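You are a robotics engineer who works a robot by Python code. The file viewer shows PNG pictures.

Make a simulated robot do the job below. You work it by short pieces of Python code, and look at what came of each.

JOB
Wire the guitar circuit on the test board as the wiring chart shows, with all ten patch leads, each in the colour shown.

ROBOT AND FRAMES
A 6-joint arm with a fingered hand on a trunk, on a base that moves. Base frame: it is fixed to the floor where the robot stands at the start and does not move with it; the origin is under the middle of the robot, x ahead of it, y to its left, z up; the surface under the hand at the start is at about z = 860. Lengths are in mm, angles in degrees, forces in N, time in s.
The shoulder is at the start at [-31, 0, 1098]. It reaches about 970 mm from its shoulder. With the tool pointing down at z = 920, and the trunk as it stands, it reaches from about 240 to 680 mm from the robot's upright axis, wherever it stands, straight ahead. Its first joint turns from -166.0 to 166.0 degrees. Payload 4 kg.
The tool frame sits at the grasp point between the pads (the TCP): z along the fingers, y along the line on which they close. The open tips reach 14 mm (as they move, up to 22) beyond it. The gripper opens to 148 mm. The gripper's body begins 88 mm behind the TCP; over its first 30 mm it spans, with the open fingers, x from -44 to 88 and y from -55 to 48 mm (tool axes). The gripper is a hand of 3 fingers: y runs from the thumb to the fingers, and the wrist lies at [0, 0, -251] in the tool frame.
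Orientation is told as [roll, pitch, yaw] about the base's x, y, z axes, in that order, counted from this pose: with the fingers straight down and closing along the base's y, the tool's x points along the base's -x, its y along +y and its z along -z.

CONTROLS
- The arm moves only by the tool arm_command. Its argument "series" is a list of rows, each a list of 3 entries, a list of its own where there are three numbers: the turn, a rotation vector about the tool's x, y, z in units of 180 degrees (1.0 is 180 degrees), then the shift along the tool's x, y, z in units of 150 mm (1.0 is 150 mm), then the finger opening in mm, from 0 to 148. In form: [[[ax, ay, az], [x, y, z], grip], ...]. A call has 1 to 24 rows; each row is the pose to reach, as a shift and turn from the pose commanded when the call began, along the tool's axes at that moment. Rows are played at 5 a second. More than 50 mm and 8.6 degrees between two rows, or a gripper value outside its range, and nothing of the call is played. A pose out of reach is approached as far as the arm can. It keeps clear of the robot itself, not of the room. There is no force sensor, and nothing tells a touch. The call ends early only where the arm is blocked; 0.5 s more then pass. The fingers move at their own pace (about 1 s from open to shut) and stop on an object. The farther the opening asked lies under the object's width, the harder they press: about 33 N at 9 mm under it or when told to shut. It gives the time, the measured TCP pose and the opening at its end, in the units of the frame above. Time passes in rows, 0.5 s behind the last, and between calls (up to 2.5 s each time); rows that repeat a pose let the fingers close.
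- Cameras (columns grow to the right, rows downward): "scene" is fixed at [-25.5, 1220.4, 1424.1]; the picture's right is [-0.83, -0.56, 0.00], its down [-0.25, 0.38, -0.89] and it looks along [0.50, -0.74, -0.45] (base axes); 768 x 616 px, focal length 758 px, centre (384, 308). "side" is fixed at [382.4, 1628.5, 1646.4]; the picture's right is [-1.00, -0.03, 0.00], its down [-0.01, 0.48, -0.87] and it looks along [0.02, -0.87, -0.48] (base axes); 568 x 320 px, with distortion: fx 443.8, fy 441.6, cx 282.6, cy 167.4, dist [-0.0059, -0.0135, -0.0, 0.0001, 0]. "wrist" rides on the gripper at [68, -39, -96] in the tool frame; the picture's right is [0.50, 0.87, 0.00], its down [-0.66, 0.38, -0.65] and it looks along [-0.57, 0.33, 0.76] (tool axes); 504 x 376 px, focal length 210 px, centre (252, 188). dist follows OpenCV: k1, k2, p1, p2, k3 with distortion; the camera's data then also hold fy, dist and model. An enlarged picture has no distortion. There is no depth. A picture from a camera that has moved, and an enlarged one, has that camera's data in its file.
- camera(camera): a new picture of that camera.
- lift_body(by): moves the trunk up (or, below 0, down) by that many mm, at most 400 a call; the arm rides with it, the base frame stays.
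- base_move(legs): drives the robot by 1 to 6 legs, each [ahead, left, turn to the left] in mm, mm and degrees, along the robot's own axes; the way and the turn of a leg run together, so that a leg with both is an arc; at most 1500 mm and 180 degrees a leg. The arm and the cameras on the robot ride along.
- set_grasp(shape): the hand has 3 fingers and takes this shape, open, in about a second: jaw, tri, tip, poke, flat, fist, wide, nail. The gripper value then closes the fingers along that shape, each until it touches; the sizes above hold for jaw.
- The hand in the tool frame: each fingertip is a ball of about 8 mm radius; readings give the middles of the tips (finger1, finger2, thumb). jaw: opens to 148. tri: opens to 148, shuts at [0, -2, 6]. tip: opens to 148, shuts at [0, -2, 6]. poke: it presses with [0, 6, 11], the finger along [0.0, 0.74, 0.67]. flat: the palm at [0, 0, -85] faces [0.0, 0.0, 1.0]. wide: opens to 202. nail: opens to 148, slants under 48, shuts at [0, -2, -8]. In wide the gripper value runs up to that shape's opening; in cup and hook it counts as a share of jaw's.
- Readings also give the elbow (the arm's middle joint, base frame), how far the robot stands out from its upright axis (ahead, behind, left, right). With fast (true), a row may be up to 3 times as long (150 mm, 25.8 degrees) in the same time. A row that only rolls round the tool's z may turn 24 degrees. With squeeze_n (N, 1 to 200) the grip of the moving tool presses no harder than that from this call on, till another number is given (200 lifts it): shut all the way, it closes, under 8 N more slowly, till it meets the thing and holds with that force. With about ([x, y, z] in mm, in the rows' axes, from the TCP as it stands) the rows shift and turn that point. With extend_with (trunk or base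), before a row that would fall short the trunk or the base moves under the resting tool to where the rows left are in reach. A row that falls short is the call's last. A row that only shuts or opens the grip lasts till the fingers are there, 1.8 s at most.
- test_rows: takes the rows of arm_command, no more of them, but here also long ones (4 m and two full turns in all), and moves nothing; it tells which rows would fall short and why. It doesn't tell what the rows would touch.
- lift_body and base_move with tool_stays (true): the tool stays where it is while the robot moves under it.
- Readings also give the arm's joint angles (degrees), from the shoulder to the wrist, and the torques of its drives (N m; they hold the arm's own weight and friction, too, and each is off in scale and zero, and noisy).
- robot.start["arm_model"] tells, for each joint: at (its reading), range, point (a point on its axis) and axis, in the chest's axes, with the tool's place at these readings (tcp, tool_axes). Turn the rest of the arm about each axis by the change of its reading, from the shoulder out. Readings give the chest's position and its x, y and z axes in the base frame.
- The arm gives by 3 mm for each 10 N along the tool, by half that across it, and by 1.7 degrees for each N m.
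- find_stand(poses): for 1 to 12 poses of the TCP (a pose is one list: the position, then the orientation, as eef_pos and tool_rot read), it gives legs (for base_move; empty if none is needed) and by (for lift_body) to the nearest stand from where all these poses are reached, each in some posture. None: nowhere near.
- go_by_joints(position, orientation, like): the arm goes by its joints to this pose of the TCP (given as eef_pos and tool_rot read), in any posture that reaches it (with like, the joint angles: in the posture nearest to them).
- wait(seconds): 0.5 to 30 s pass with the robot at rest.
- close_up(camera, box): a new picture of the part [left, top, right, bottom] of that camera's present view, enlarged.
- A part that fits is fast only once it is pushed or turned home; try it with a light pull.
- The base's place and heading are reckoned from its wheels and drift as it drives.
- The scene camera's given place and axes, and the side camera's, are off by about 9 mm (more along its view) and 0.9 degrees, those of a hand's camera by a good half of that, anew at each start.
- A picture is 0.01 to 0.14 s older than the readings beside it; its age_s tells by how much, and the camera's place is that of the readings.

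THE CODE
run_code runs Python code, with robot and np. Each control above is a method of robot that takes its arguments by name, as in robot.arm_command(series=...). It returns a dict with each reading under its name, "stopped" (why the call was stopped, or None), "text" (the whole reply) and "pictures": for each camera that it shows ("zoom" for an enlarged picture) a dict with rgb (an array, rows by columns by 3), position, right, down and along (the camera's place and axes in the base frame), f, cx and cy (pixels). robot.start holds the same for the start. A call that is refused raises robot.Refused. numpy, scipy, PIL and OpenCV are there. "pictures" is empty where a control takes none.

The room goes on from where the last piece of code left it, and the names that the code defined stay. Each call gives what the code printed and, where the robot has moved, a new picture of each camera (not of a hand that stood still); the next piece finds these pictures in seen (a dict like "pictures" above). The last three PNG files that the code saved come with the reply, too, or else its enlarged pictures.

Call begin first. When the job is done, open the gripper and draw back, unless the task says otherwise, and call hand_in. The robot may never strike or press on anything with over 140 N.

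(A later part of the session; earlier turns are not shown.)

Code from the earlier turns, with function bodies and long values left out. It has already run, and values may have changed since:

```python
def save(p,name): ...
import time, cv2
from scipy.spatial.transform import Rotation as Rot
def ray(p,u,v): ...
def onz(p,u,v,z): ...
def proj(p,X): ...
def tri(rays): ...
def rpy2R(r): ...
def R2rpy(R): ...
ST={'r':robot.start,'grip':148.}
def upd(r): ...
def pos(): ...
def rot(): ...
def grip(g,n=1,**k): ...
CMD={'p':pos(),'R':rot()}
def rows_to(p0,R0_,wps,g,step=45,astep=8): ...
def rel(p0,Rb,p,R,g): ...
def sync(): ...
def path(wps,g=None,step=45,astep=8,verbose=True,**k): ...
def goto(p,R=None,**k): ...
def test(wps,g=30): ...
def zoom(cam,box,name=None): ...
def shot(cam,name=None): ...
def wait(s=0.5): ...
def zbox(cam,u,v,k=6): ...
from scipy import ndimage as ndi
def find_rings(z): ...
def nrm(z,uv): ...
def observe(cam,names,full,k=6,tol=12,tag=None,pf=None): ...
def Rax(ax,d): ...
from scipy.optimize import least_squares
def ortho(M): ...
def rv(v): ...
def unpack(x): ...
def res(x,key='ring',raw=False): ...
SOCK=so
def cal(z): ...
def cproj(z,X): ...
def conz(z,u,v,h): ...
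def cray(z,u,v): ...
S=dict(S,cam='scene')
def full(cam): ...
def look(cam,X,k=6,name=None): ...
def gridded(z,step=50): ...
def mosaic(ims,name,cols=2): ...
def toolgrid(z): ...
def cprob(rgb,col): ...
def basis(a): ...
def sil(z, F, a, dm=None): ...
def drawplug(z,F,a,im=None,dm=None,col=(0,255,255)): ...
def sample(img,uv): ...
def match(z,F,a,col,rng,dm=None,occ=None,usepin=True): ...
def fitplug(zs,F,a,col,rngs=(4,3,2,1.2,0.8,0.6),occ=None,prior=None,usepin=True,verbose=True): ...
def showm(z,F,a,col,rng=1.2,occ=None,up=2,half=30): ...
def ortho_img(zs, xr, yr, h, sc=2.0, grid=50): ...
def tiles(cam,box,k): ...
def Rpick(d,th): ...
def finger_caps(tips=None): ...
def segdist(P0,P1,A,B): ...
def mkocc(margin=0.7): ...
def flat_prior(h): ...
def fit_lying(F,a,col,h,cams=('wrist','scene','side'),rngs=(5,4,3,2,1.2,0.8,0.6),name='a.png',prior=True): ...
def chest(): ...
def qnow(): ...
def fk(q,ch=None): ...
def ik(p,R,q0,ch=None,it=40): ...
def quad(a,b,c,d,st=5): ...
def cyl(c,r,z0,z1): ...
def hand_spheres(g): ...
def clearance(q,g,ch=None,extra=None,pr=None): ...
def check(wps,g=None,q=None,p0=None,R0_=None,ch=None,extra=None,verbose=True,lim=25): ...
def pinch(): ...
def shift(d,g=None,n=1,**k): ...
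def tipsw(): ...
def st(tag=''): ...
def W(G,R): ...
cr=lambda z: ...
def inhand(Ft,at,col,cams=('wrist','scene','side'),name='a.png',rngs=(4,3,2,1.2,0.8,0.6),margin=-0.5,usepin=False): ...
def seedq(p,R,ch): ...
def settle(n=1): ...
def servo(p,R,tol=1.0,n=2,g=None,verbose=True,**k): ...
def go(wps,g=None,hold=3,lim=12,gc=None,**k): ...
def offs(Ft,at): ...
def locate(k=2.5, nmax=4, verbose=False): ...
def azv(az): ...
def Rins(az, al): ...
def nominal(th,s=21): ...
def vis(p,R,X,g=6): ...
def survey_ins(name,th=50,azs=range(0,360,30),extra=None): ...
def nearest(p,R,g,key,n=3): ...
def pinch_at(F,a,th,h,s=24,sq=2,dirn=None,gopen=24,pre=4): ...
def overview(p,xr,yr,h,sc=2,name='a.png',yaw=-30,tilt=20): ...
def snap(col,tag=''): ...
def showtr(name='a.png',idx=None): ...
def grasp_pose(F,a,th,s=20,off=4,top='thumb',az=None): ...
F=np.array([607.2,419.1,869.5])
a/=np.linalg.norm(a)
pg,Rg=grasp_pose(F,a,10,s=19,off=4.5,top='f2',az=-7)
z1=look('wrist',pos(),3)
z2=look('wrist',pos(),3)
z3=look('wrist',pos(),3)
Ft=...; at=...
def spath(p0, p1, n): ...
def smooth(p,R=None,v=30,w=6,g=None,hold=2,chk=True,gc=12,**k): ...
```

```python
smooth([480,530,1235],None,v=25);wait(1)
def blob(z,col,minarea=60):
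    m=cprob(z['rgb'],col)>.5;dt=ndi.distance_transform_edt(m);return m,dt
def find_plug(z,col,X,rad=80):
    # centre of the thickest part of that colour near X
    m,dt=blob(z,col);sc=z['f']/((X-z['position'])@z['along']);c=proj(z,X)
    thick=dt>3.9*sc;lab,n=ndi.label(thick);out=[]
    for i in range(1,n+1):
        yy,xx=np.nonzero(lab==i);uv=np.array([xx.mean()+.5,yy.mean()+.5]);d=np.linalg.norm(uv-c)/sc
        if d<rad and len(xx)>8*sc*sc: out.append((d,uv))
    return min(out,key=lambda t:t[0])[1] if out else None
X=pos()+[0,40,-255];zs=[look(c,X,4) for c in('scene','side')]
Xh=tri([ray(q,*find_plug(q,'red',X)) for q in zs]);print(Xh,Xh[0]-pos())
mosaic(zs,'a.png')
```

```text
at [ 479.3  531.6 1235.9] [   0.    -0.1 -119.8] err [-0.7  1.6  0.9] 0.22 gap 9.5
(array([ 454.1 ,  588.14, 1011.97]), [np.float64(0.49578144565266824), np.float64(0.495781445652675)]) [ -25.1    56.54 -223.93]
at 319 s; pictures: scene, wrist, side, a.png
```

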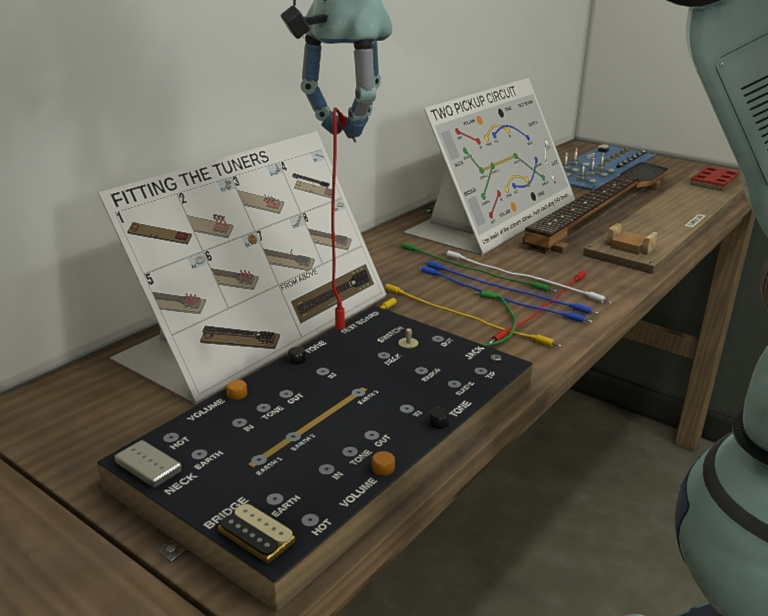

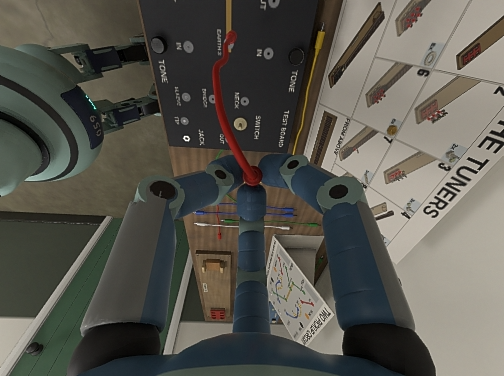

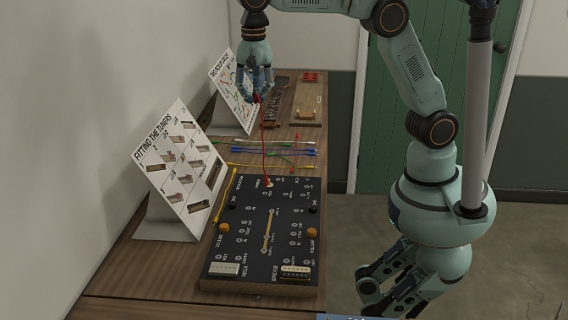

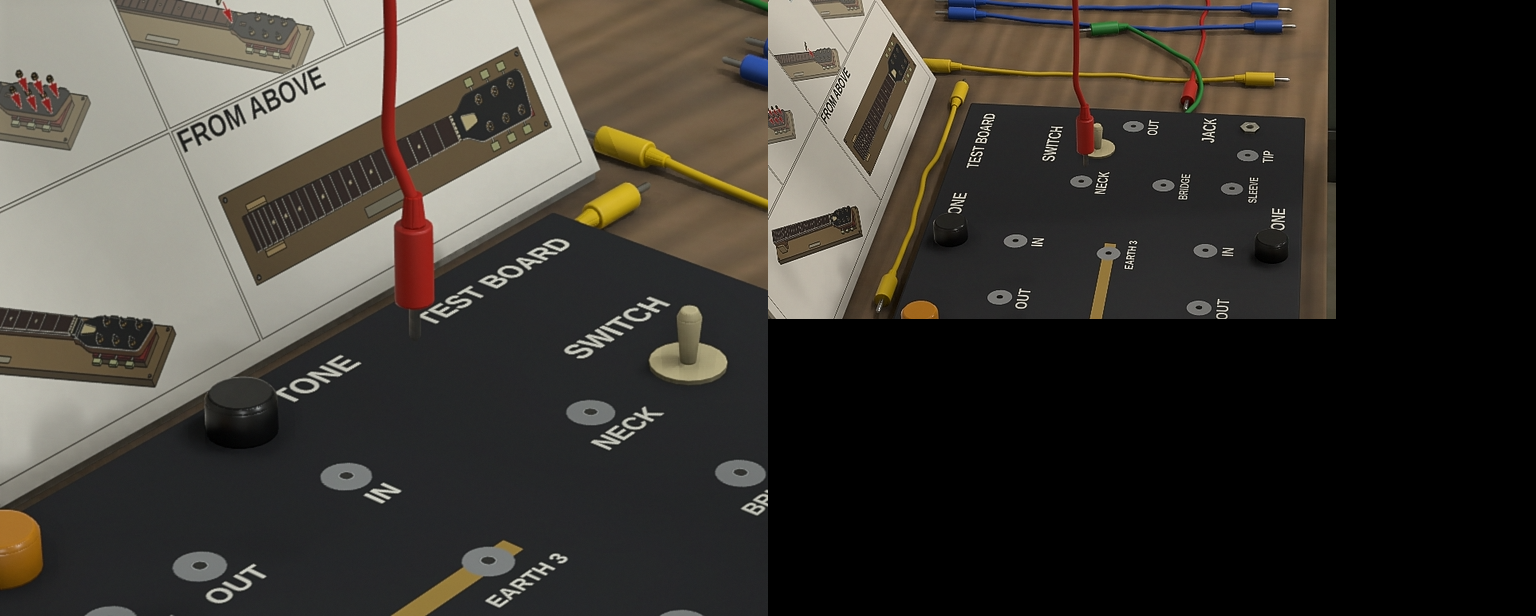

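```python
def vert_prior(w=20): return lambda F,a: np.array([a[0]*w,a[1]*w])
def hang(col,X,name=None,first=False,k=6):
    zs=[look(c,X+[0,0,8],k) for c in('scene','side')]
    if first:
        c=tri([ray(q,*find_plug(q,col,X+[0,0,13],40)) for q in zs])[0];X=c-[0,0,13]
    F,a,info=fitplug(zs,X,[0,0,-1],col,rngs=(3,2,1.2,.8,.6),usepin=False,verbose=False)
    if name: mosaic([showm(q,F,a,col,1.5)[0] for q in zs],name)
    return F,a,info
T=SOCK['NV_IN'];hoff=Xh[0]-[0,0,13]-pos()
smooth(T+[0,0,14+12]-hoff,None,v=15)
for i in range(6):
    F,a,info=hang('red',T+[0,0,26],first=True,name='a.png');print(ST['r']['t'],F+14*a-T,a.round(3),np.array(info['n']).tolist(),round(info['rms'],2));wait(0.5 if i<3 else 1.3)
```

```text
at [ 544.4  648.9 1161.5] [   0.    -0.1 -119.8] err [-0.17  1.13 -1.3 ] 0.22 gap 10.4
324.2 [-0.57  0.73 11.78] [ 0.01 -0.03 -1.  ] [[28, 21, 0, 0], [28, 21, 0, 0]] 0.15
325.2 [-0.48  1.37 12.28] [ 0.01 -0.02 -1.  ] [[28, 21, 0, 0], [28, 21, 0, 0]] 0.16
326.4 [-0.56  1.44 12.24] [ 0.01 -0.02 -1.  ] [[28, 21, 0, 0], [28, 21, 0, 0]] 0.16
327.4 [-0.43  1.28 12.23] [ 0.02 -0.03 -1.  ] [[28, 21, 0, 0], [28, 21, 0, 0]] 0.14
329.2 [-0.48  1.33 12.21] [ 0.01 -0.02 -1.  ] [[28, 21, 0, 0], [28, 21, 0, 0]] 0.16
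331.1 [-0.59  1.45 11.81] [ 0.01 -0.03 -1.  ] [[28, 21, 0, 0], [28, 21, 0, 0]] 0.14
at 333 s; pictures: scene, wrist, side, a.png
```

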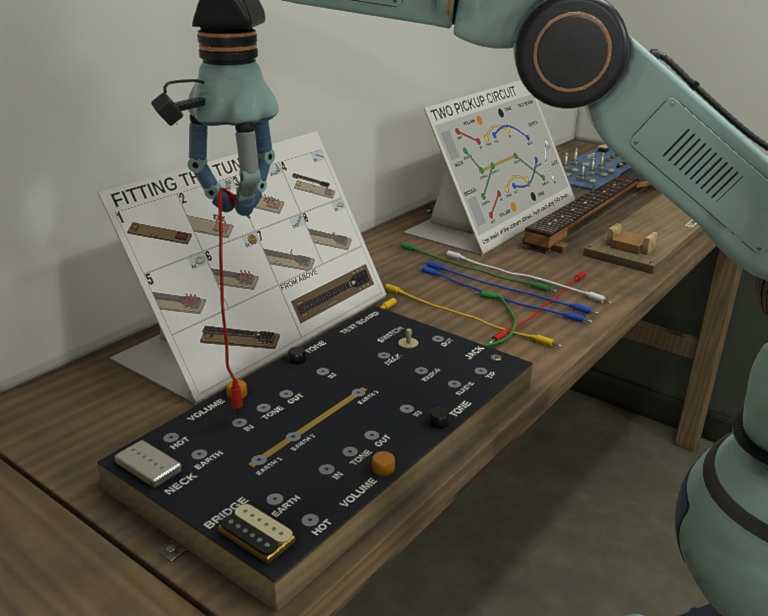

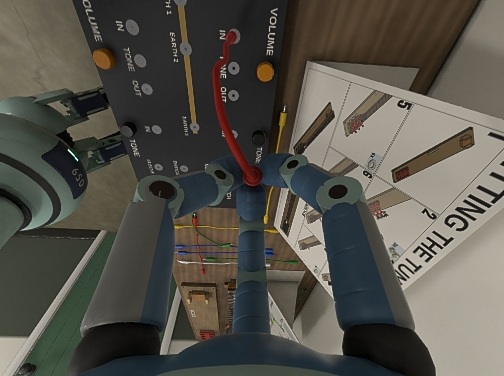

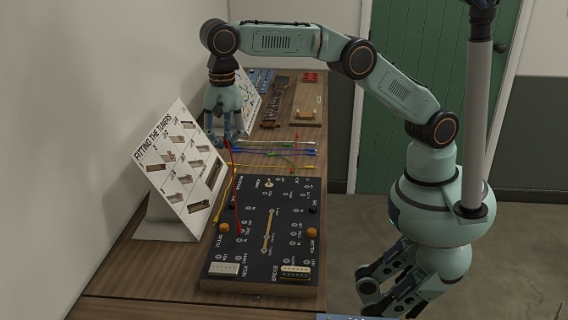

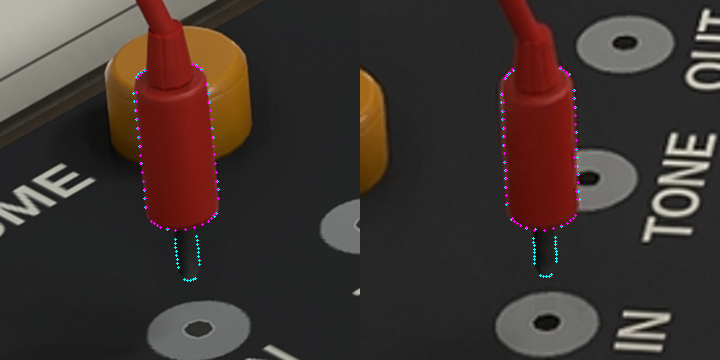

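```python
def fitplug(zs,F,a,col,rngs=(4,3,2,1.2,0.8,0.6),occ=None,prior=None,usepin=False,verbose=True):
    F=np.array(F,float);a=np.array(a,float)/np.linalg.norm(a);nz=len(zs);bias=np.zeros(nz)
    for rng in rngs:
        u,v=basis(a);ms=[match(z,F,a,col,rng+0.2,None,occ,usepin) for z in zs];c=F-a*10
        pre=[(np.array([q[4] for q in m])-c,np.array([q[1] for q in m]),np.array([q[2] for q in m]),np.array([q[3]<2 for q in m])) if m else None for m in ms]
        def pose(x): return cv2.Rodrigues(np.radians(u*x[3]+v*x[4]))[0],c+x[:3]
        def f(x):
            Rr,cc=pose(x);r=[x[:3]*0.02,x[3:5]*0.005,(x[5:]-0.15)*1.5]
            for k,(z,p_) in enumerate(zip(zs,pre)):
                if p_: r.append((((proj(z,p_[0]@Rr.T+cc)-p_[1])*p_[2]).sum(1)+x[5+k]*p_[3])*z.get('w',1))
            if prior: r.append(prior(cc+Rr@a*10,Rr@a))
            return np.concatenate(r)
        s=least_squares(f,np.r_[np.zeros(5),bias],loss='cauchy',f_scale=max(0.15,rng/4))
        Rr,cc=pose(s.x);a=Rr@a;F=cc+a*10;bias=s.x[5:]
    cov=np.linalg.pinv(s.jac.T@s.jac)*0.12**2;Jt=np.c_[np.eye(3),np.radians(np.cross(u,a))*24,np.radians(np.cross(v,a))*24]
    info=dict(n=[[int(sum(q[3]==k for q in m)) for k in range(4)] for m in ms],rms=float(np.sqrt(np.mean(s.fun[5+nz:]**2))) if len(s.fun)>5+nz else 9,bias=bias,sd=np.sqrt(np.diag(Jt@cov[:5,:5]@Jt.T)))
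    if verbose: print('fit F',F,'a',a.round(3),info['n'],round(info['rms'],2))
    return F,a,info
def tiperr(col,F,T,name='a.png',tag=''):
    F,a,info=hang(col,F,name=name);e=F+14*a-T
    print(tag,'tip-hole',e,'a',a.round(3),info['n'],round(info['rms'],2),info['sd']);return F,a,e
F,a,e=tiperr('red',F,T)
d=np.r_[-e[:2],4-e[2]];shift(d,n=3);F,a,e=tiperr('red',F+d,T)
for i in range(3):
    if np.linalg.norm(e[:2])<0.5: break
    d=np.r_[-e[:2]*.8,0];shift(d,n=3);F,a,e=tiperr('red',F+d,T)
for dz in(-5,-5,-5):
    shift([0,0,dz],n=2);F,a,e=tiperr('red',F+[0,0,dz/2],T,name='b.png')
```

```text
tip-hole [-0.71  1.64 11.72] a [ 0.01 -0.01 -1.  ] [[28, 21, 0, 0], [28, 21, 0, 0]] 0.1 [0.1  0.15 0.05]
 tip-hole [-0.25  0.66  4.9 ] a [ 0.01 -0.01 -1.  ] [[28, 21, 0, 0], [28, 21, 0, 0]] 0.16 [0.13 0.17 0.07]
 tip-hole [0.13 0.78 4.58] a [ 0.01 -0.   -1.  ] [[28, 21, 0, 0], [28, 21, 0, 0]] 0.11 [0.11 0.15 0.06]
 tip-hole [-0.36 -0.91  4.45] a [ 0.01 -0.   -1.  ] [[28, 21, 0, 0], [28, 21, 0, 0]] 0.11 [0.11 0.15 0.06]
 tip-hole [0.27 1.28 4.51] a [ 0.01  0.01 -1.  ] [[28, 21, 0, 0], [28, 21, 0, 0]] 0.1 [0.11 0.16 0.06]
 tip-hole [-0.25  2.59  2.79] a [ 0.03  0.07 -1.  ] [[28, 21, 0, 0], [28, 2, 0, 0]] 0.18 [0.15 0.2  0.06]
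 tip-hole [-0.7   1.65  0.25] a [ 0.  0. -1.] [[0, 0, 0, 0], [0, 0, 0, 0]] 9 [11.71 11.71  6.  ]
 tip-hole [14.94 -2.75 -0.2 ] a [ 0.42 -0.19 -0.89] [[0, 1, 0, 0], [23, 2, 0, 0]] 0.07 [0.58 8.12 2.83]
at 346 s; pictures: scene, wrist, side, a.png, b.png
```

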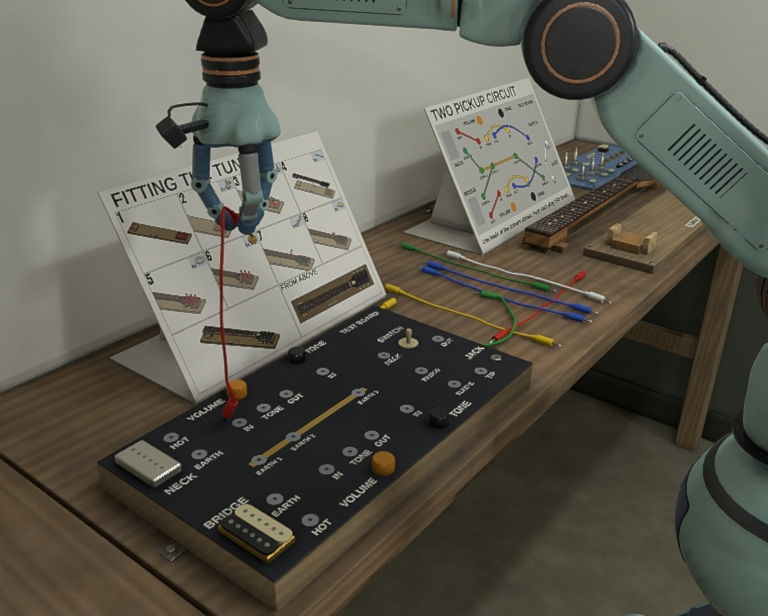

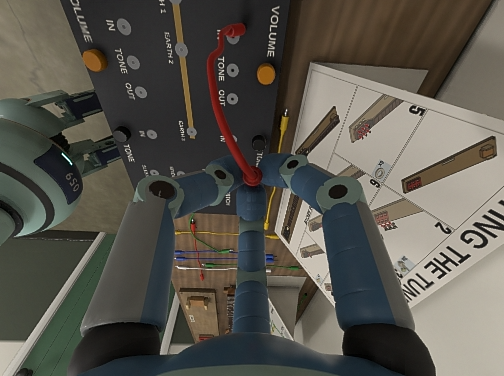

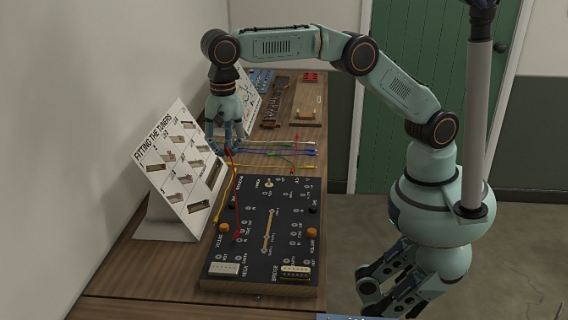

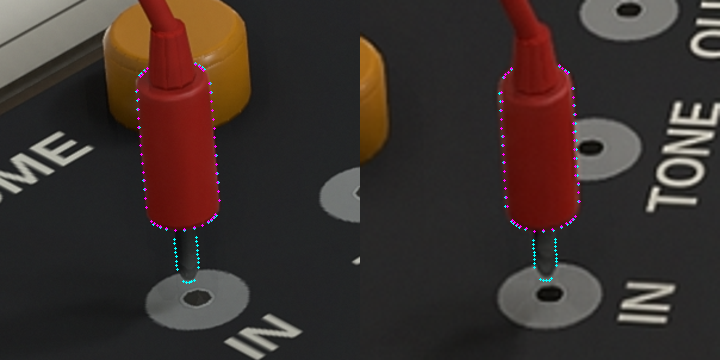

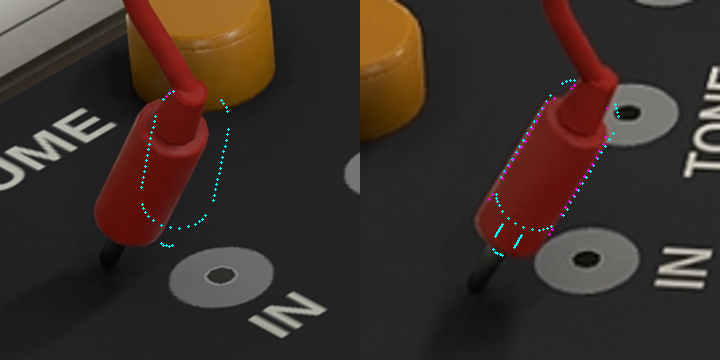

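```python
shift([0,0,10],n=1);shift([0,0,7],n=5)
F,a,info=hang('red',T+[0,0,20],first=True);F,a,e=tiperr('red',F,T)
def ramp(d,n,hold=1,**k):
    c=CMD['p'].copy();return path([(c+np.array(d,float)*(i+1)/n,None) for i in range(n)]+[(c+np.array(d,float),None)]*hold,verbose=False,**k)
c0=CMD['p'].copy()
for d in([0,-.5,0],)*5+([0,.5,0],)*5+([0,0,-1],)*2+([0,0,1],)*2:
    ramp(d,4);F,a,e=tiperr('red',F+d,T,name=None,tag=str(CMD['p']-c0))
print(ST['r']['text'])
```

```text
tip-hole [-1.92  5.9   9.16] a [ 0.01  0.02 -1.  ] [[28, 21, 0, 0], [28, 21, 0, 0]] 0.13 [0.13 0.18 0.07]
[ 0.  -0.5  0. ] tip-hole [-2.67 -2.84  6.23] a [ 0.01 -0.02 -1.  ] [[28, 21, 0, 0], [28, 21, 0, 0]] 0.22 [0.15 0.2  0.08]
[ 0. -1.  0.] tip-hole [ 1.85 -4.59  5.49] a [ 0.02 -0.03 -1.  ] [[28, 21, 0, 0], [28, 21, 0, 0]] 0.18 [0.12 0.16 0.06]
[ 0.  -1.5  0. ] tip-hole [ 1.59 -2.58  5.78] a [ 0.02 -0.01 -1.  ] [[28, 21, 0, 0], [28, 21, 0, 0]] 0.24 [0.13 0.17 0.06]
[ 0. -2.  0.] tip-hole [ 1.29 -2.12  7.15] a [ 0.02 -0.01 -1.  ] [[28, 21, 0, 0], [28, 21, 0, 0]] 0.24 [0.12 0.16 0.06]
[ 0.  -2.5  0. ] tip-hole [ 0.19 -0.51  6.11] a [ 0.01 -0.01 -1.  ] [[28, 21, 0, 0], [28, 21, 0, 0]] 0.19 [0.12 0.16 0.06]
[ 0. -2.  0.] tip-hole [ 0.11 -0.07  7.07] a [ 0.01  0.01 -1.  ] [[28, 21, 0, 0], [28, 21, 0, 0]] 0.1 [0.1  0.15 0.05]
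[ 0.  -1.5  0. ] tip-hole [-0.78 -0.75  7.71] a [ 0.01 -0.   -1.  ] [[28, 21, 0, 0], [28, 21, 0, 0]] 0.1 [0.11 0.16 0.05]
[ 0. -1.  0.] tip-hole [ 0.45 -0.99  7.55] a [ 0.01 -0.   -1.  ] [[28, 21, 0, 0], [28, 21, 0, 0]] 0.1 [0.11 0.15 0.05]
[ 0.  -0.5  0. ] tip-hole [ 0.71 -1.59  6.17] a [ 0.01 -0.01 -1.  ] [[28, 21, 0, 0], [28, 21, 0, 0]] 0.1 [0.11 0.15 0.06]
[0. 0. 0.] tip-hole [ 0.79 -1.25  7.68] a [ 0.02 -0.02 -1.  ] [[28, 21, 0, 0], [28, 21, 0, 0]] 0.1 [0.12 0.16 0.05]
[ 0.  0. -1.] tip-hole [ 0.62 -0.15  6.6 ] a [ 0.01 -0.01 -1.  ] [[28, 21, 0, 0], [28, 21, 0, 0]] 0.09 [0.11 0.15 0.05]
[ 0.  0. -2.] tip-hole [ 0.57 -0.36  5.48] a [ 0.01 -0.01 -1.  ] [[28, 21, 0, 0], [28, 21, 0, 0]] 0.1 [0.11 0.15 0.06]
[ 0.  0. -1.] tip-hole [0.09 1.12 5.72] a [ 0.01 -0.   -1.  ] [[28, 21, 0, 0], [28, 21, 0, 0]] 0.13 [0.13 0.18 0.07]
[0. 0. 0.] tip-hole [-0.11  0.71  6.37] a [ 0.02 -0.01 -1.  ] [[28, 21, 0, 0], [28, 21, 0, 0]] 0.19 [0.12 0.18 0.07]
t: 374.1
eef_pos: [545.4, 647.6, 1155.8]
tool_rot: [0.0, -0.1, -119.8]
finger_gap: 10.2
shape: jaw
fingertips: [[11.3, 6.7, 6.3], [-9.5, 5.3, 5.1], [-0.1, -12.0, 4.2]]
joint angles: [-25.4, 36.9, 0.0, 39.5, -3.9, 95.6, 55.3]
joint torques: [-1.98, -32.39, 0.9, -10.57, 0.25, 0.27, -0.18]
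elbow: [238.2, 504.7, 1334.1]
joints allow a turn about the tool's z of: [110.0, -220.0]
trunk travel left (down, up): [-250.0, 67.0]
robot x, y, heading: [-2.6, 393.2, 0.6]
stands out: [603.0, 293.0, 358.0, 260.0]
chest position: [-62.0, 391.5, 1102.7]
chest axes: [[0.988, 0.0127, -0.1542], [-0.0128, 0.9999, 0.0], [0.1542, 0.002, 0.988]]
at 374 s; pictures: scene, wrist, side, a.png
```

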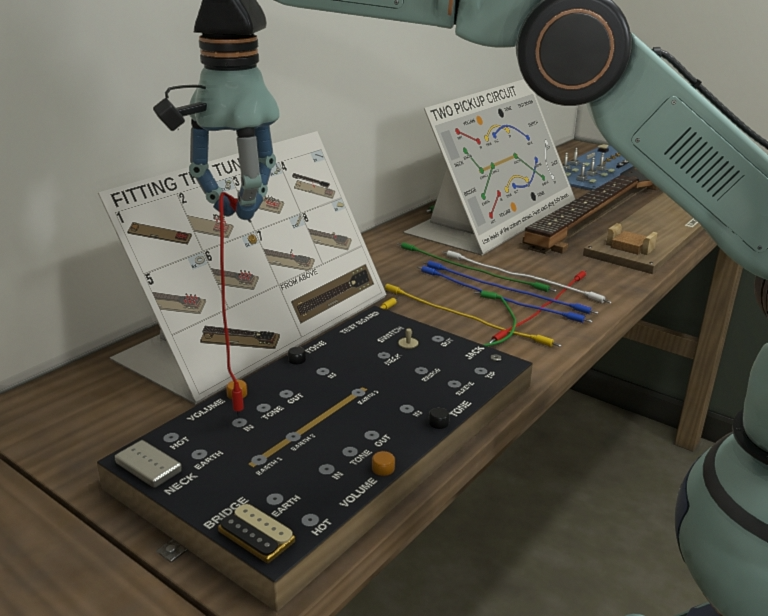

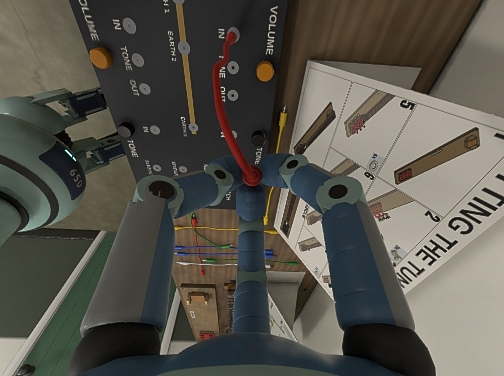

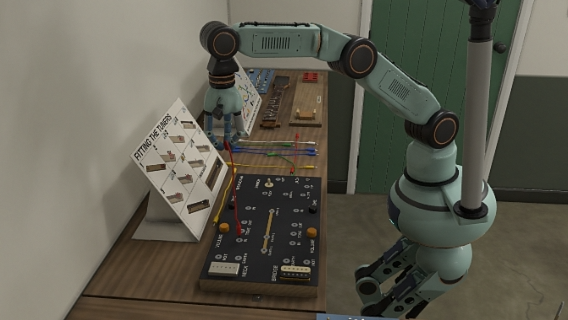

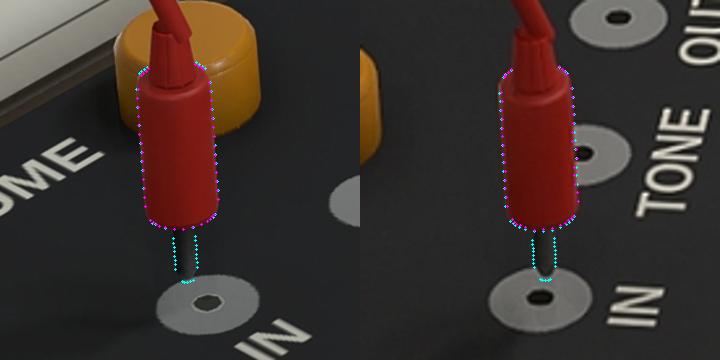

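```python
wait(5);F,a,e=tiperr('red',F,T)
d=np.r_[-e[:2]*.6,3-e[2]];ramp(d,5);wait(3);F,a,e=tiperr('red',F+d,T)
d=np.r_[-e[:2]*.6,-5];ramp(d,3);F,a,e=tiperr('red',F+d*.7,T,name='b.png')
wait(2);F,a,e=tiperr('red',F,T,name='c.png')
```

```text
tip-hole [ 0.22 -0.    5.92] a [ 0.01 -0.   -1.  ] [[28, 21, 0, 0], [28, 21, 0, 0]] 0.1 [0.1  0.15 0.05]
 tip-hole [ 0.18 -0.18  4.06] a [ 0.01 -0.   -1.  ] [[28, 21, 0, 0], [28, 21, 0, 0]] 0.1 [0.1  0.14 0.05]
 tip-hole [-0.05 -0.05  0.56] a [ 0.  0. -1.] [[0, 0, 0, 0], [0, 0, 0, 0]] 9 [11.71 11.71  6.  ]
 tip-hole [-5.55  0.97 -0.88] a [-0.04  0.01 -1.  ] [[28, 21, 0, 0], [28, 21, 0, 0]] 0.11 [0.11 0.15 0.05]
at 391 s; pictures: scene, wrist, side, a.png, b.png, c.png
```

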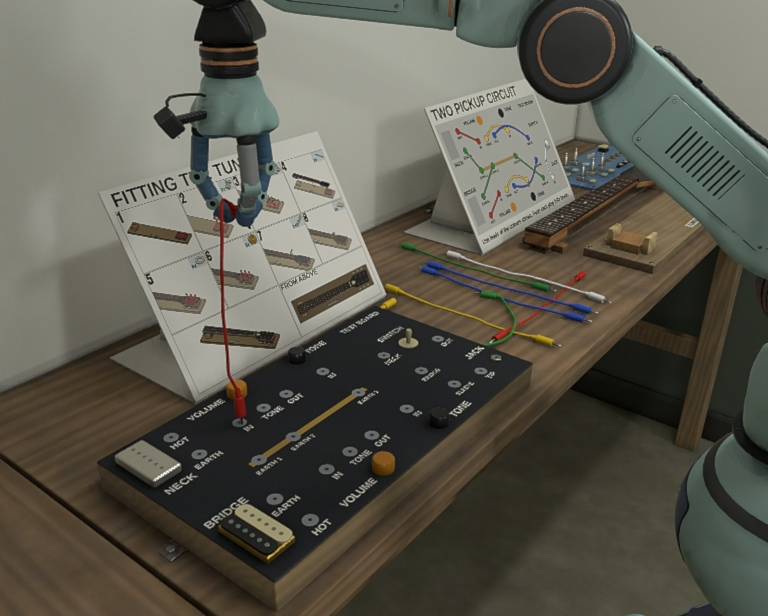

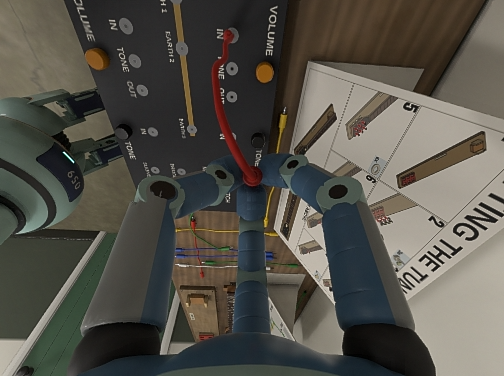

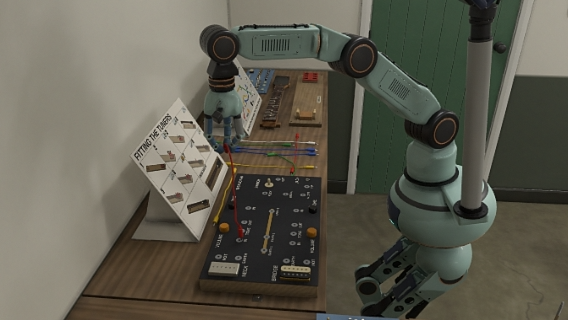

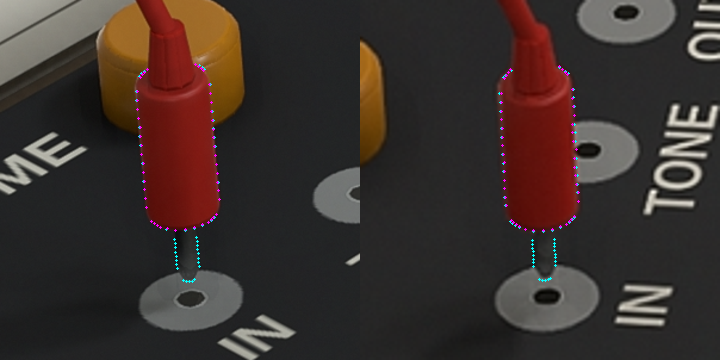

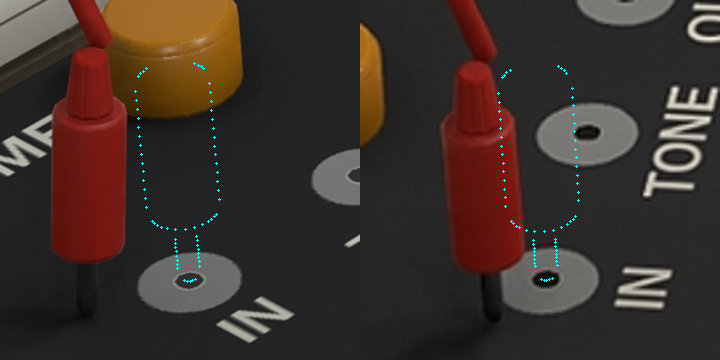

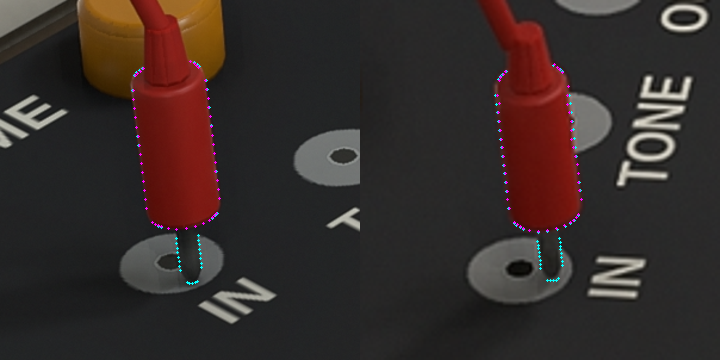

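```python
for i in range(5):
    wait(0.7);F,a,info=hang('red',T+[0,0,14],first=True,name='a.png');print(ST['r']['t'],F+14*a-T,a.round(3),info['n'],round(info['rms'],2))
z=zoom('scene',zbox('scene',*cproj(S,SOCK['NV_TONE']),14));z2=look('wrist',SOCK['E2'],14)
mosaic([z,z2],'b.png')
```

```text
394.2 [ 3.03  1.52 -2.94] [-0.06  0.13 -0.99] [[28, 21, 0, 0], [28, 5, 0, 0]] 0.18
395.5 [ 4.41 -0.78 -0.46] [ 0.06 -0.02 -1.  ] [[28, 21, 0, 0], [28, 21, 0, 0]] 0.12
396.3 [ 4.31 -0.66 -0.37] [ 0.05 -0.02 -1.  ] [[28, 21, 0, 0], [28, 21, 0, 0]] 0.12
397.0 [ 4.33 -0.66 -0.38] [ 0.05 -0.02 -1.  ] [[28, 21, 0, 0], [28, 21, 0, 0]] 0.12
397.7 [ 4.34 -0.66 -0.39] [ 0.05 -0.02 -1.  ] [[28, 21, 0, 0], [28, 21, 0, 0]] 0.11
at 398 s; pictures: scene, wrist, side, a.png, b.png
```

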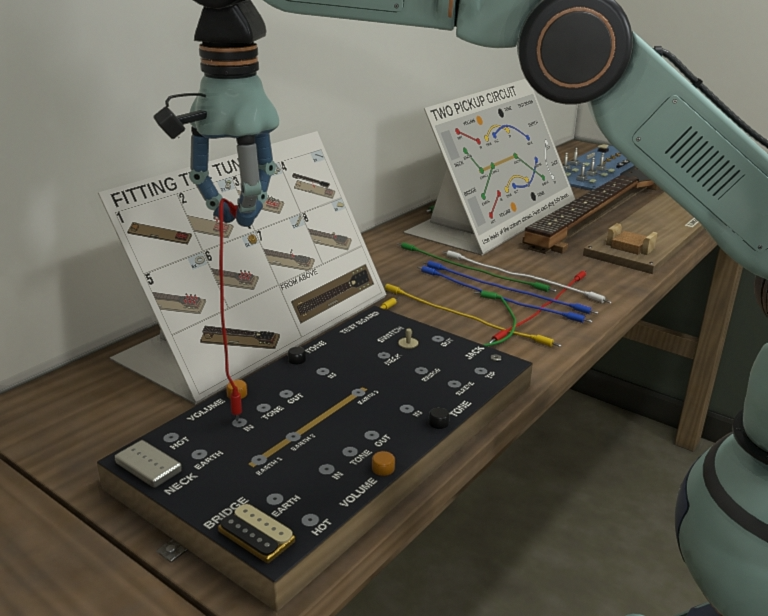

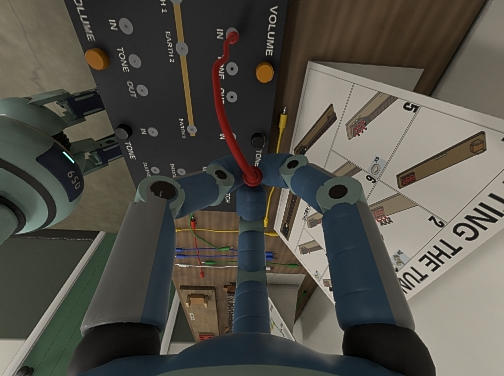

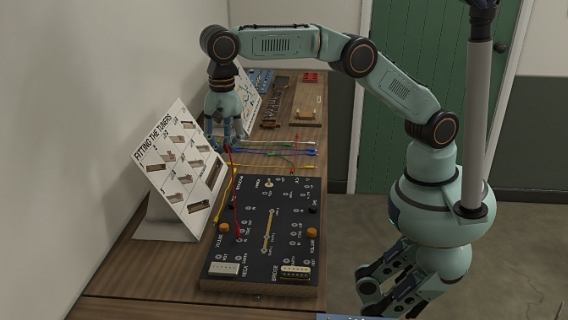

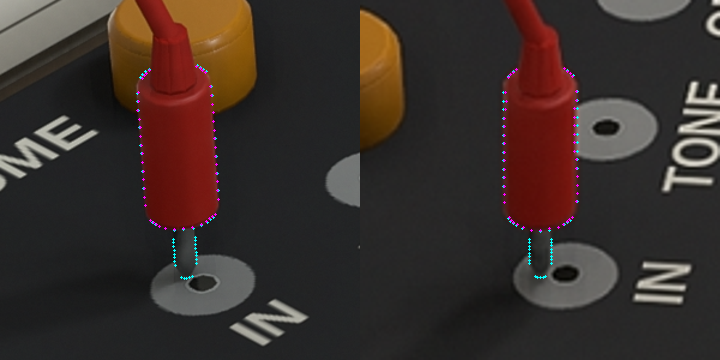

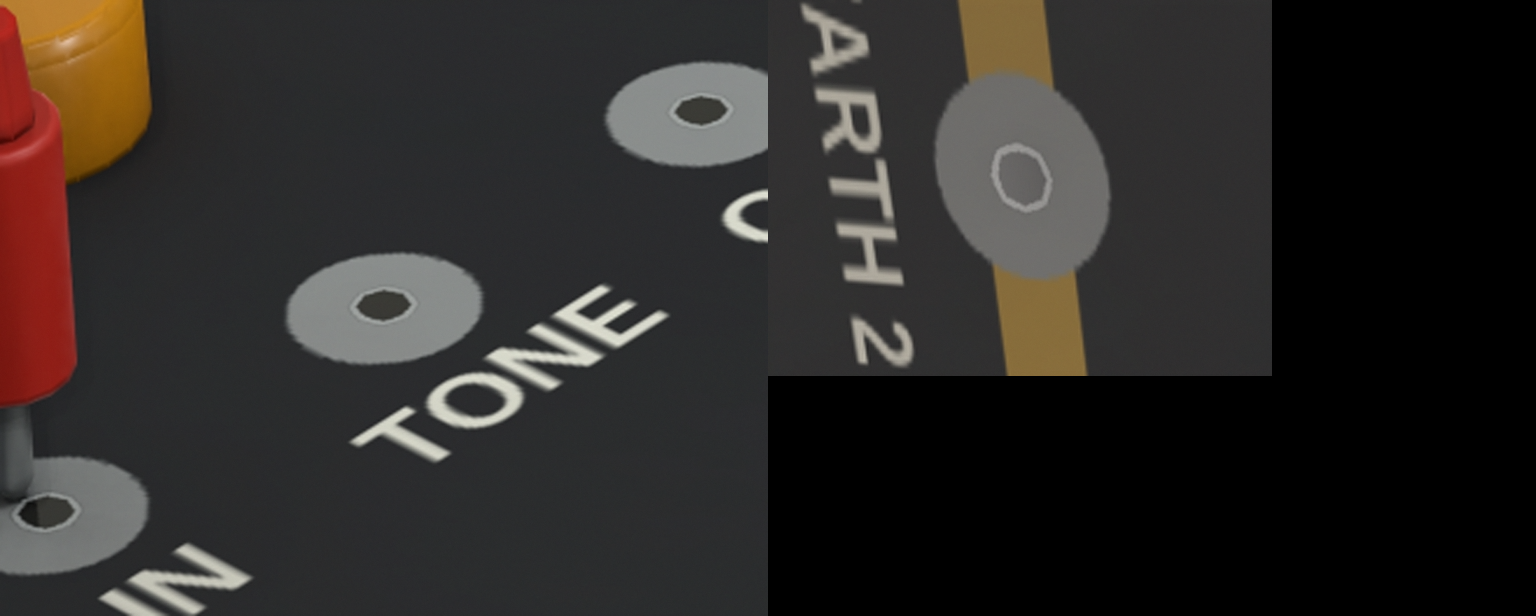

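```python
def hmeas(col,T,h,name=None,tag=''):
    F,a,info=hang(col,T+[0,0,14+h],first=True,name=name,k=5);e=F+14*a-T
    print(tag,'t',ST['r']['t'],'tip-hole',e,'a',a.round(3),info['n'],round(info['rms'],2));return F,a,e
ramp([0,0,5],6);wait(8);F,a,e=hmeas('red',T,4)
wait(0.5);F,a,e2=hmeas('red',T,4);e=(e+e2)/2
d=np.r_[-e[:2]*.8,2.5-e[2]];ramp(d,5);wait(4);F,a,e=hmeas('red',T,3,'a.png')
ramp(np.r_[-e[:2]*.5,-16],1,hold=1);F,a,e=hmeas('red',T,-5,'b.png')
wait(1.5);F,a,e=hmeas('red',T,-5,'c.png')
```

```text
t 407.6 tip-hole [ 0.47 -1.02  4.35] a [ 0.01 -0.01 -1.  ] [[28, 21, 0, 0], [28, 21, 0, 0]] 0.13
 t 408.7 tip-hole [ 0.5  -0.82  4.24] a [ 0.01 -0.   -1.  ] [[28, 21, 0, 0], [28, 21, 0, 0]] 0.12
 t 414.5 tip-hole [ 0.09 -0.01  4.25] a [ 0.01 -0.01 -1.  ] [[28, 21, 0, 0], [28, 21, 0, 0]] 0.11
 t 415.4 tip-hole [ 0.22 -0.2  -2.48] a [ 0.12 -0.13 -0.98] [[28, 21, 0, 0], [28, 21, 0, 0]] 0.13
 t 416.9 tip-hole [ 0.07 -0.06 -2.19] a [ 0.15 -0.15 -0.98] [[28, 21, 0, 0], [28, 21, 0, 0]] 0.13
at 417 s; pictures: scene, wrist, side, a.png, b.png, c.png
```

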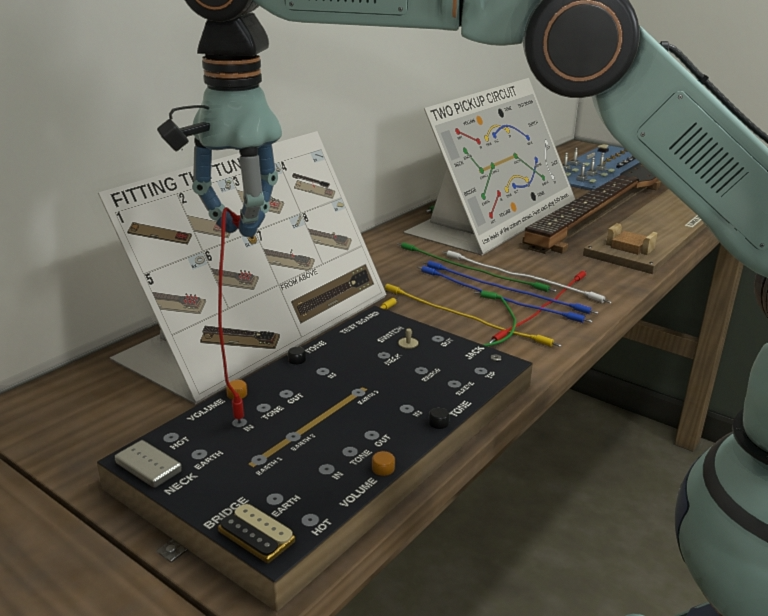

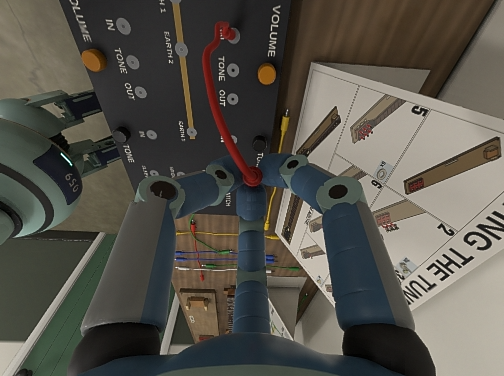

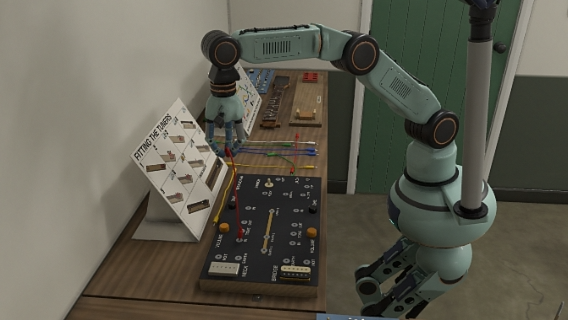

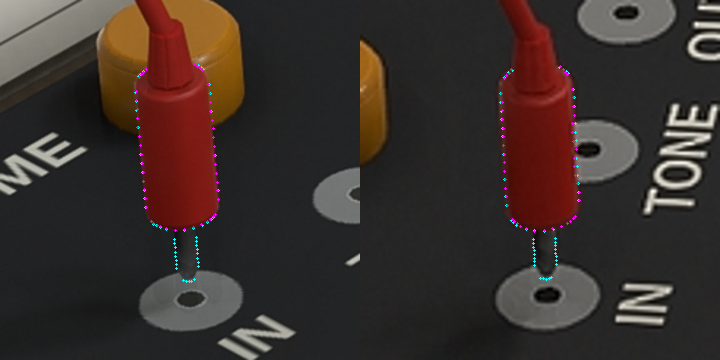

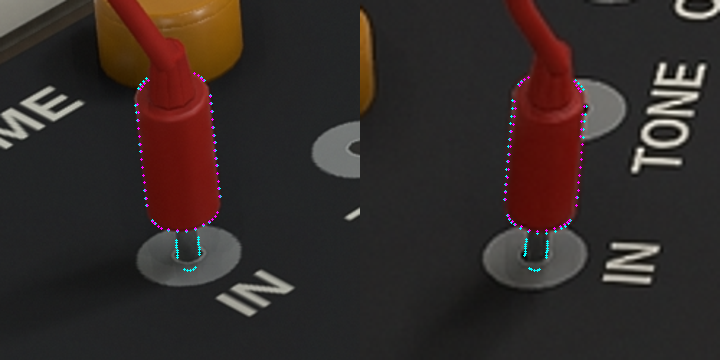

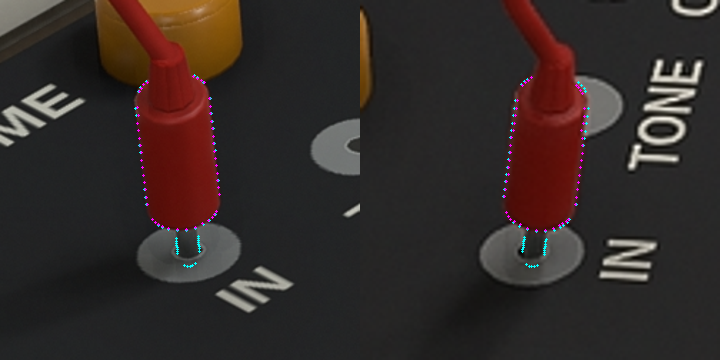

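```python
for i in range(4):
    d=np.r_[a[:2]*45,0];ramp(d,3,hold=2);F,a,e=hmeas('red',T,-3,'a.png')
    if e[2]<-6: break
```

```text
t 418.4 tip-hole [ 0.06  0.01 -2.17] a [ 0.14 -0.15 -0.98] [[28, 21, 0, 0], [28, 21, 0, 0]] 0.13
 t 419.9 tip-hole [ 0.08 -0.01 -2.26] a [ 0.12 -0.11 -0.99] [[28, 21, 0, 0], [28, 21, 0, 0]] 0.12
 t 421.4 tip-hole [-0.05  0.03 -2.36] a [-0.07  0.17 -0.98] [[28, 20, 0, 0], [28, 21, 0, 0]] 0.13
 t 422.9 tip-hole [-0.03  0.   -2.37] a [-0.07  0.17 -0.98] [[28, 21, 0, 0], [28, 21, 0, 0]] 0.13
at 423 s; pictures: scene, wrist, side, a.png
```

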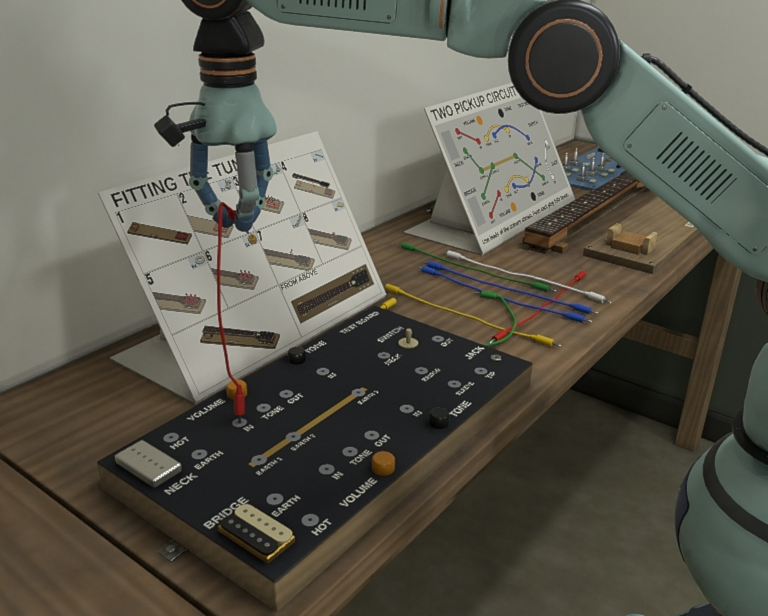

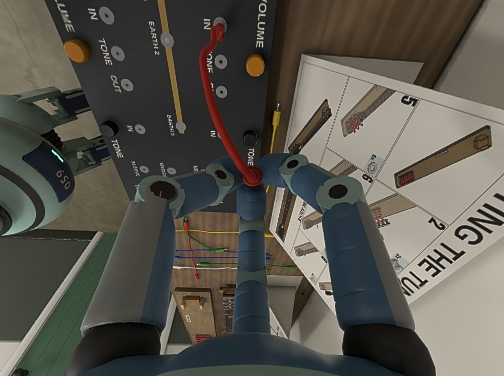

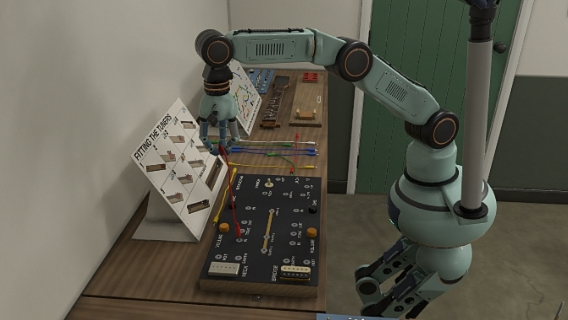

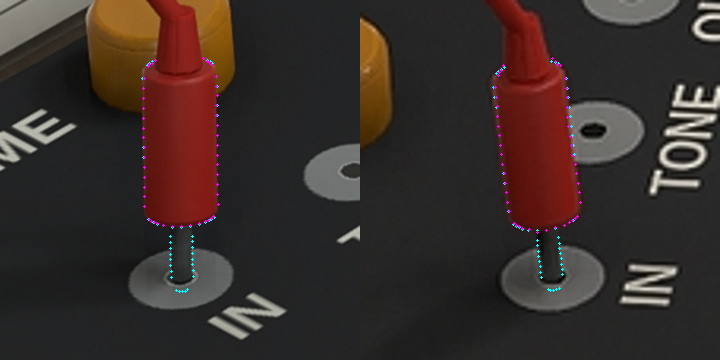

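```python
print(pos())
c_neutral=CMD['p']+np.r_[np.array([545.3,647.5])-pos()[:2],0]
ramp(c_neutral-CMD['p']+[0,0,6],5,hold=3);F,a,e=hmeas('red',T,-3)
for k in range(2):
    c=CMD['p'].copy();path([(c+[5*np.cos(t),5*np.sin(t),-0.5*t/np.pi],None) for t in np.arange(1,17)*np.pi/2]+[(c+[0,0,-4],None)]*2,verbose=False);F,a,e=hmeas('red',T,-3,'a.png')
```

```text
[ 560.   637.4 1134.9]
 t 425.0 tip-hole [ 0.16 -0.05 -2.29] a [ 0.13 -0.08 -0.99] [[28, 21, 0, 0], [28, 21, 0, 0]] 0.13
 t 429.1 tip-hole [ 0.13 -0.05 -2.29] a [ 0.12 -0.08 -0.99] [[28, 21, 0, 0], [28, 21, 0, 0]] 0.13
 t 433.2 tip-hole [ 0.16 -0.07 -2.46] a [ 0.16 -0.11 -0.98] [[28, 21, 0, 0], [28, 21, 0, 0]] 0.14
at 433 s; pictures: scene, wrist, side, a.png
```

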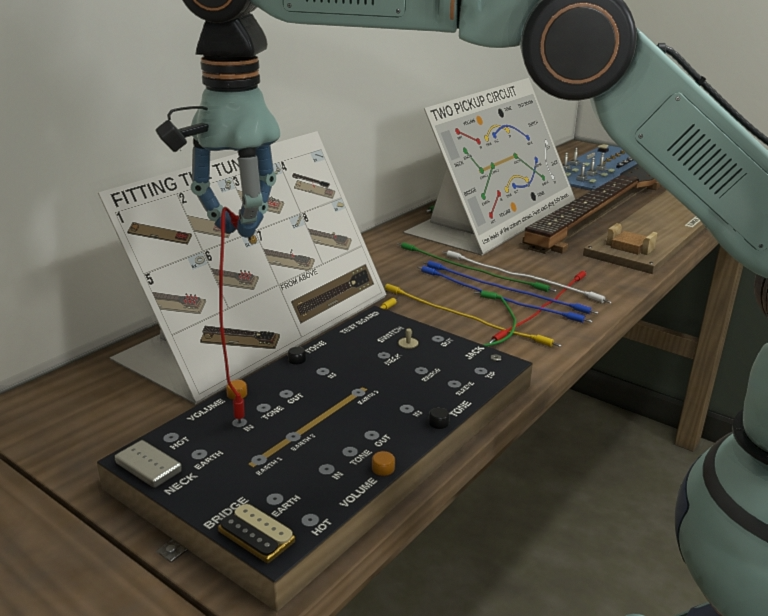

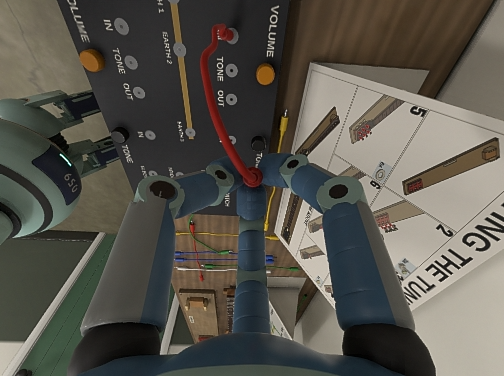

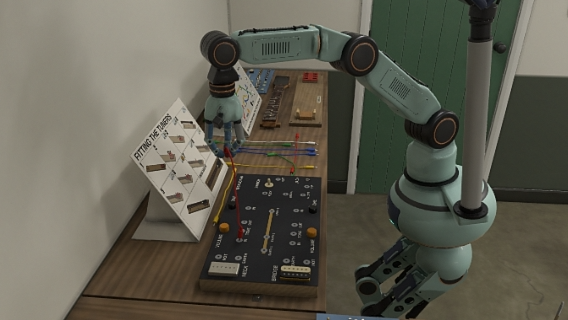

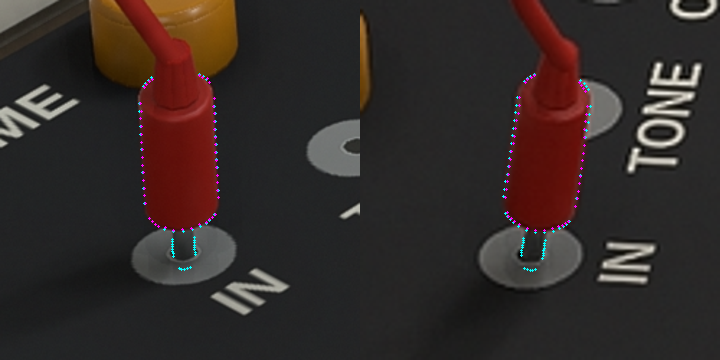

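```python
def align(R,at,az=None,toward=(0,0,-1.)):
    # smallest turn that makes the held plug point down; then turn about z so that the tool points toward az
    a=R@at;t=np.array(toward);ax=np.cross(a,t);s=np.linalg.norm(ax)
    R=Rot.from_rotvec(ax/max(s,1e-9)*np.arctan2(s,a@t)).as_matrix()@R
    if az is not None: R=Rax('z',(az-np.degrees(np.arctan2(R[1,2],R[0,2]))+180)%360-180)@R
    return R
Ft=np.array([-3.9,3.5,19.]);at=np.array([-0.5,0.31,0.81]);at/=np.linalg.norm(at)
T2=SOCK['N_HOT'];Ri=align(rot(),at,105);pi_=T2+[0,0,14+15]-Ri@Ft
print(pi_,R2rpy(Ri));check([(pi_,Ri),(pi_-[0,0,25],Ri)],g=10)
p0=CMD['p'].copy();R0c=CMD['R'].copy();rvv=Rot.from_matrix(R0c.T@Ri).as_rotvec()
for u,uz in((0.15,0.3),(0.45,0.55)):
    smooth(p0+(pi_-p0)*[u,u,uz],R0c@Rot.from_rotvec(rvv*u).as_matrix(),v=10,w=3)
    try: F,a,e=hmeas('red',T,-3,'a.png')
    except Exception as ex: print('lost',ex);break
look('scene',T+[0,30,60],3,'b.png');
```

```text
[564.88 764.36 947.28] [ -20.94   29.96 -112.46]
0 q [-20.  52.  53.  36.  68.  23.]  {'board': 24}
1 q [-20.  53.  54.  37.  66.  21.]  {'knobs': 22, 'pickups': 10, 'board': -1}
at [ 550.   664.8 1079. ] [  -3.1    4.3 -118. ] err [1.42 1.39 0.76] 0.27 gap 9.4
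 t 436.4 tip-hole [ 0.06  0.07 -2.05] a [ 0.19 -0.14 -0.97] [[28, 20, 0, 0], [28, 20, 0, 0]] 0.14
at [ 553.7  700.6 1031. ] [  -9.4   13.3 -115.6] err [-0.63  1.56 -0.47] 0.4 gap 9.5
 t 439.4 tip-hole [ 0.17 -0.1  -2.07] a [ 0.2  -0.15 -0.97] [[23, 17, 0, 0], [23, 21, 0, 0]] 0.14
at 439 s; pictures: scene, wrist, side, a.png, b.png
```

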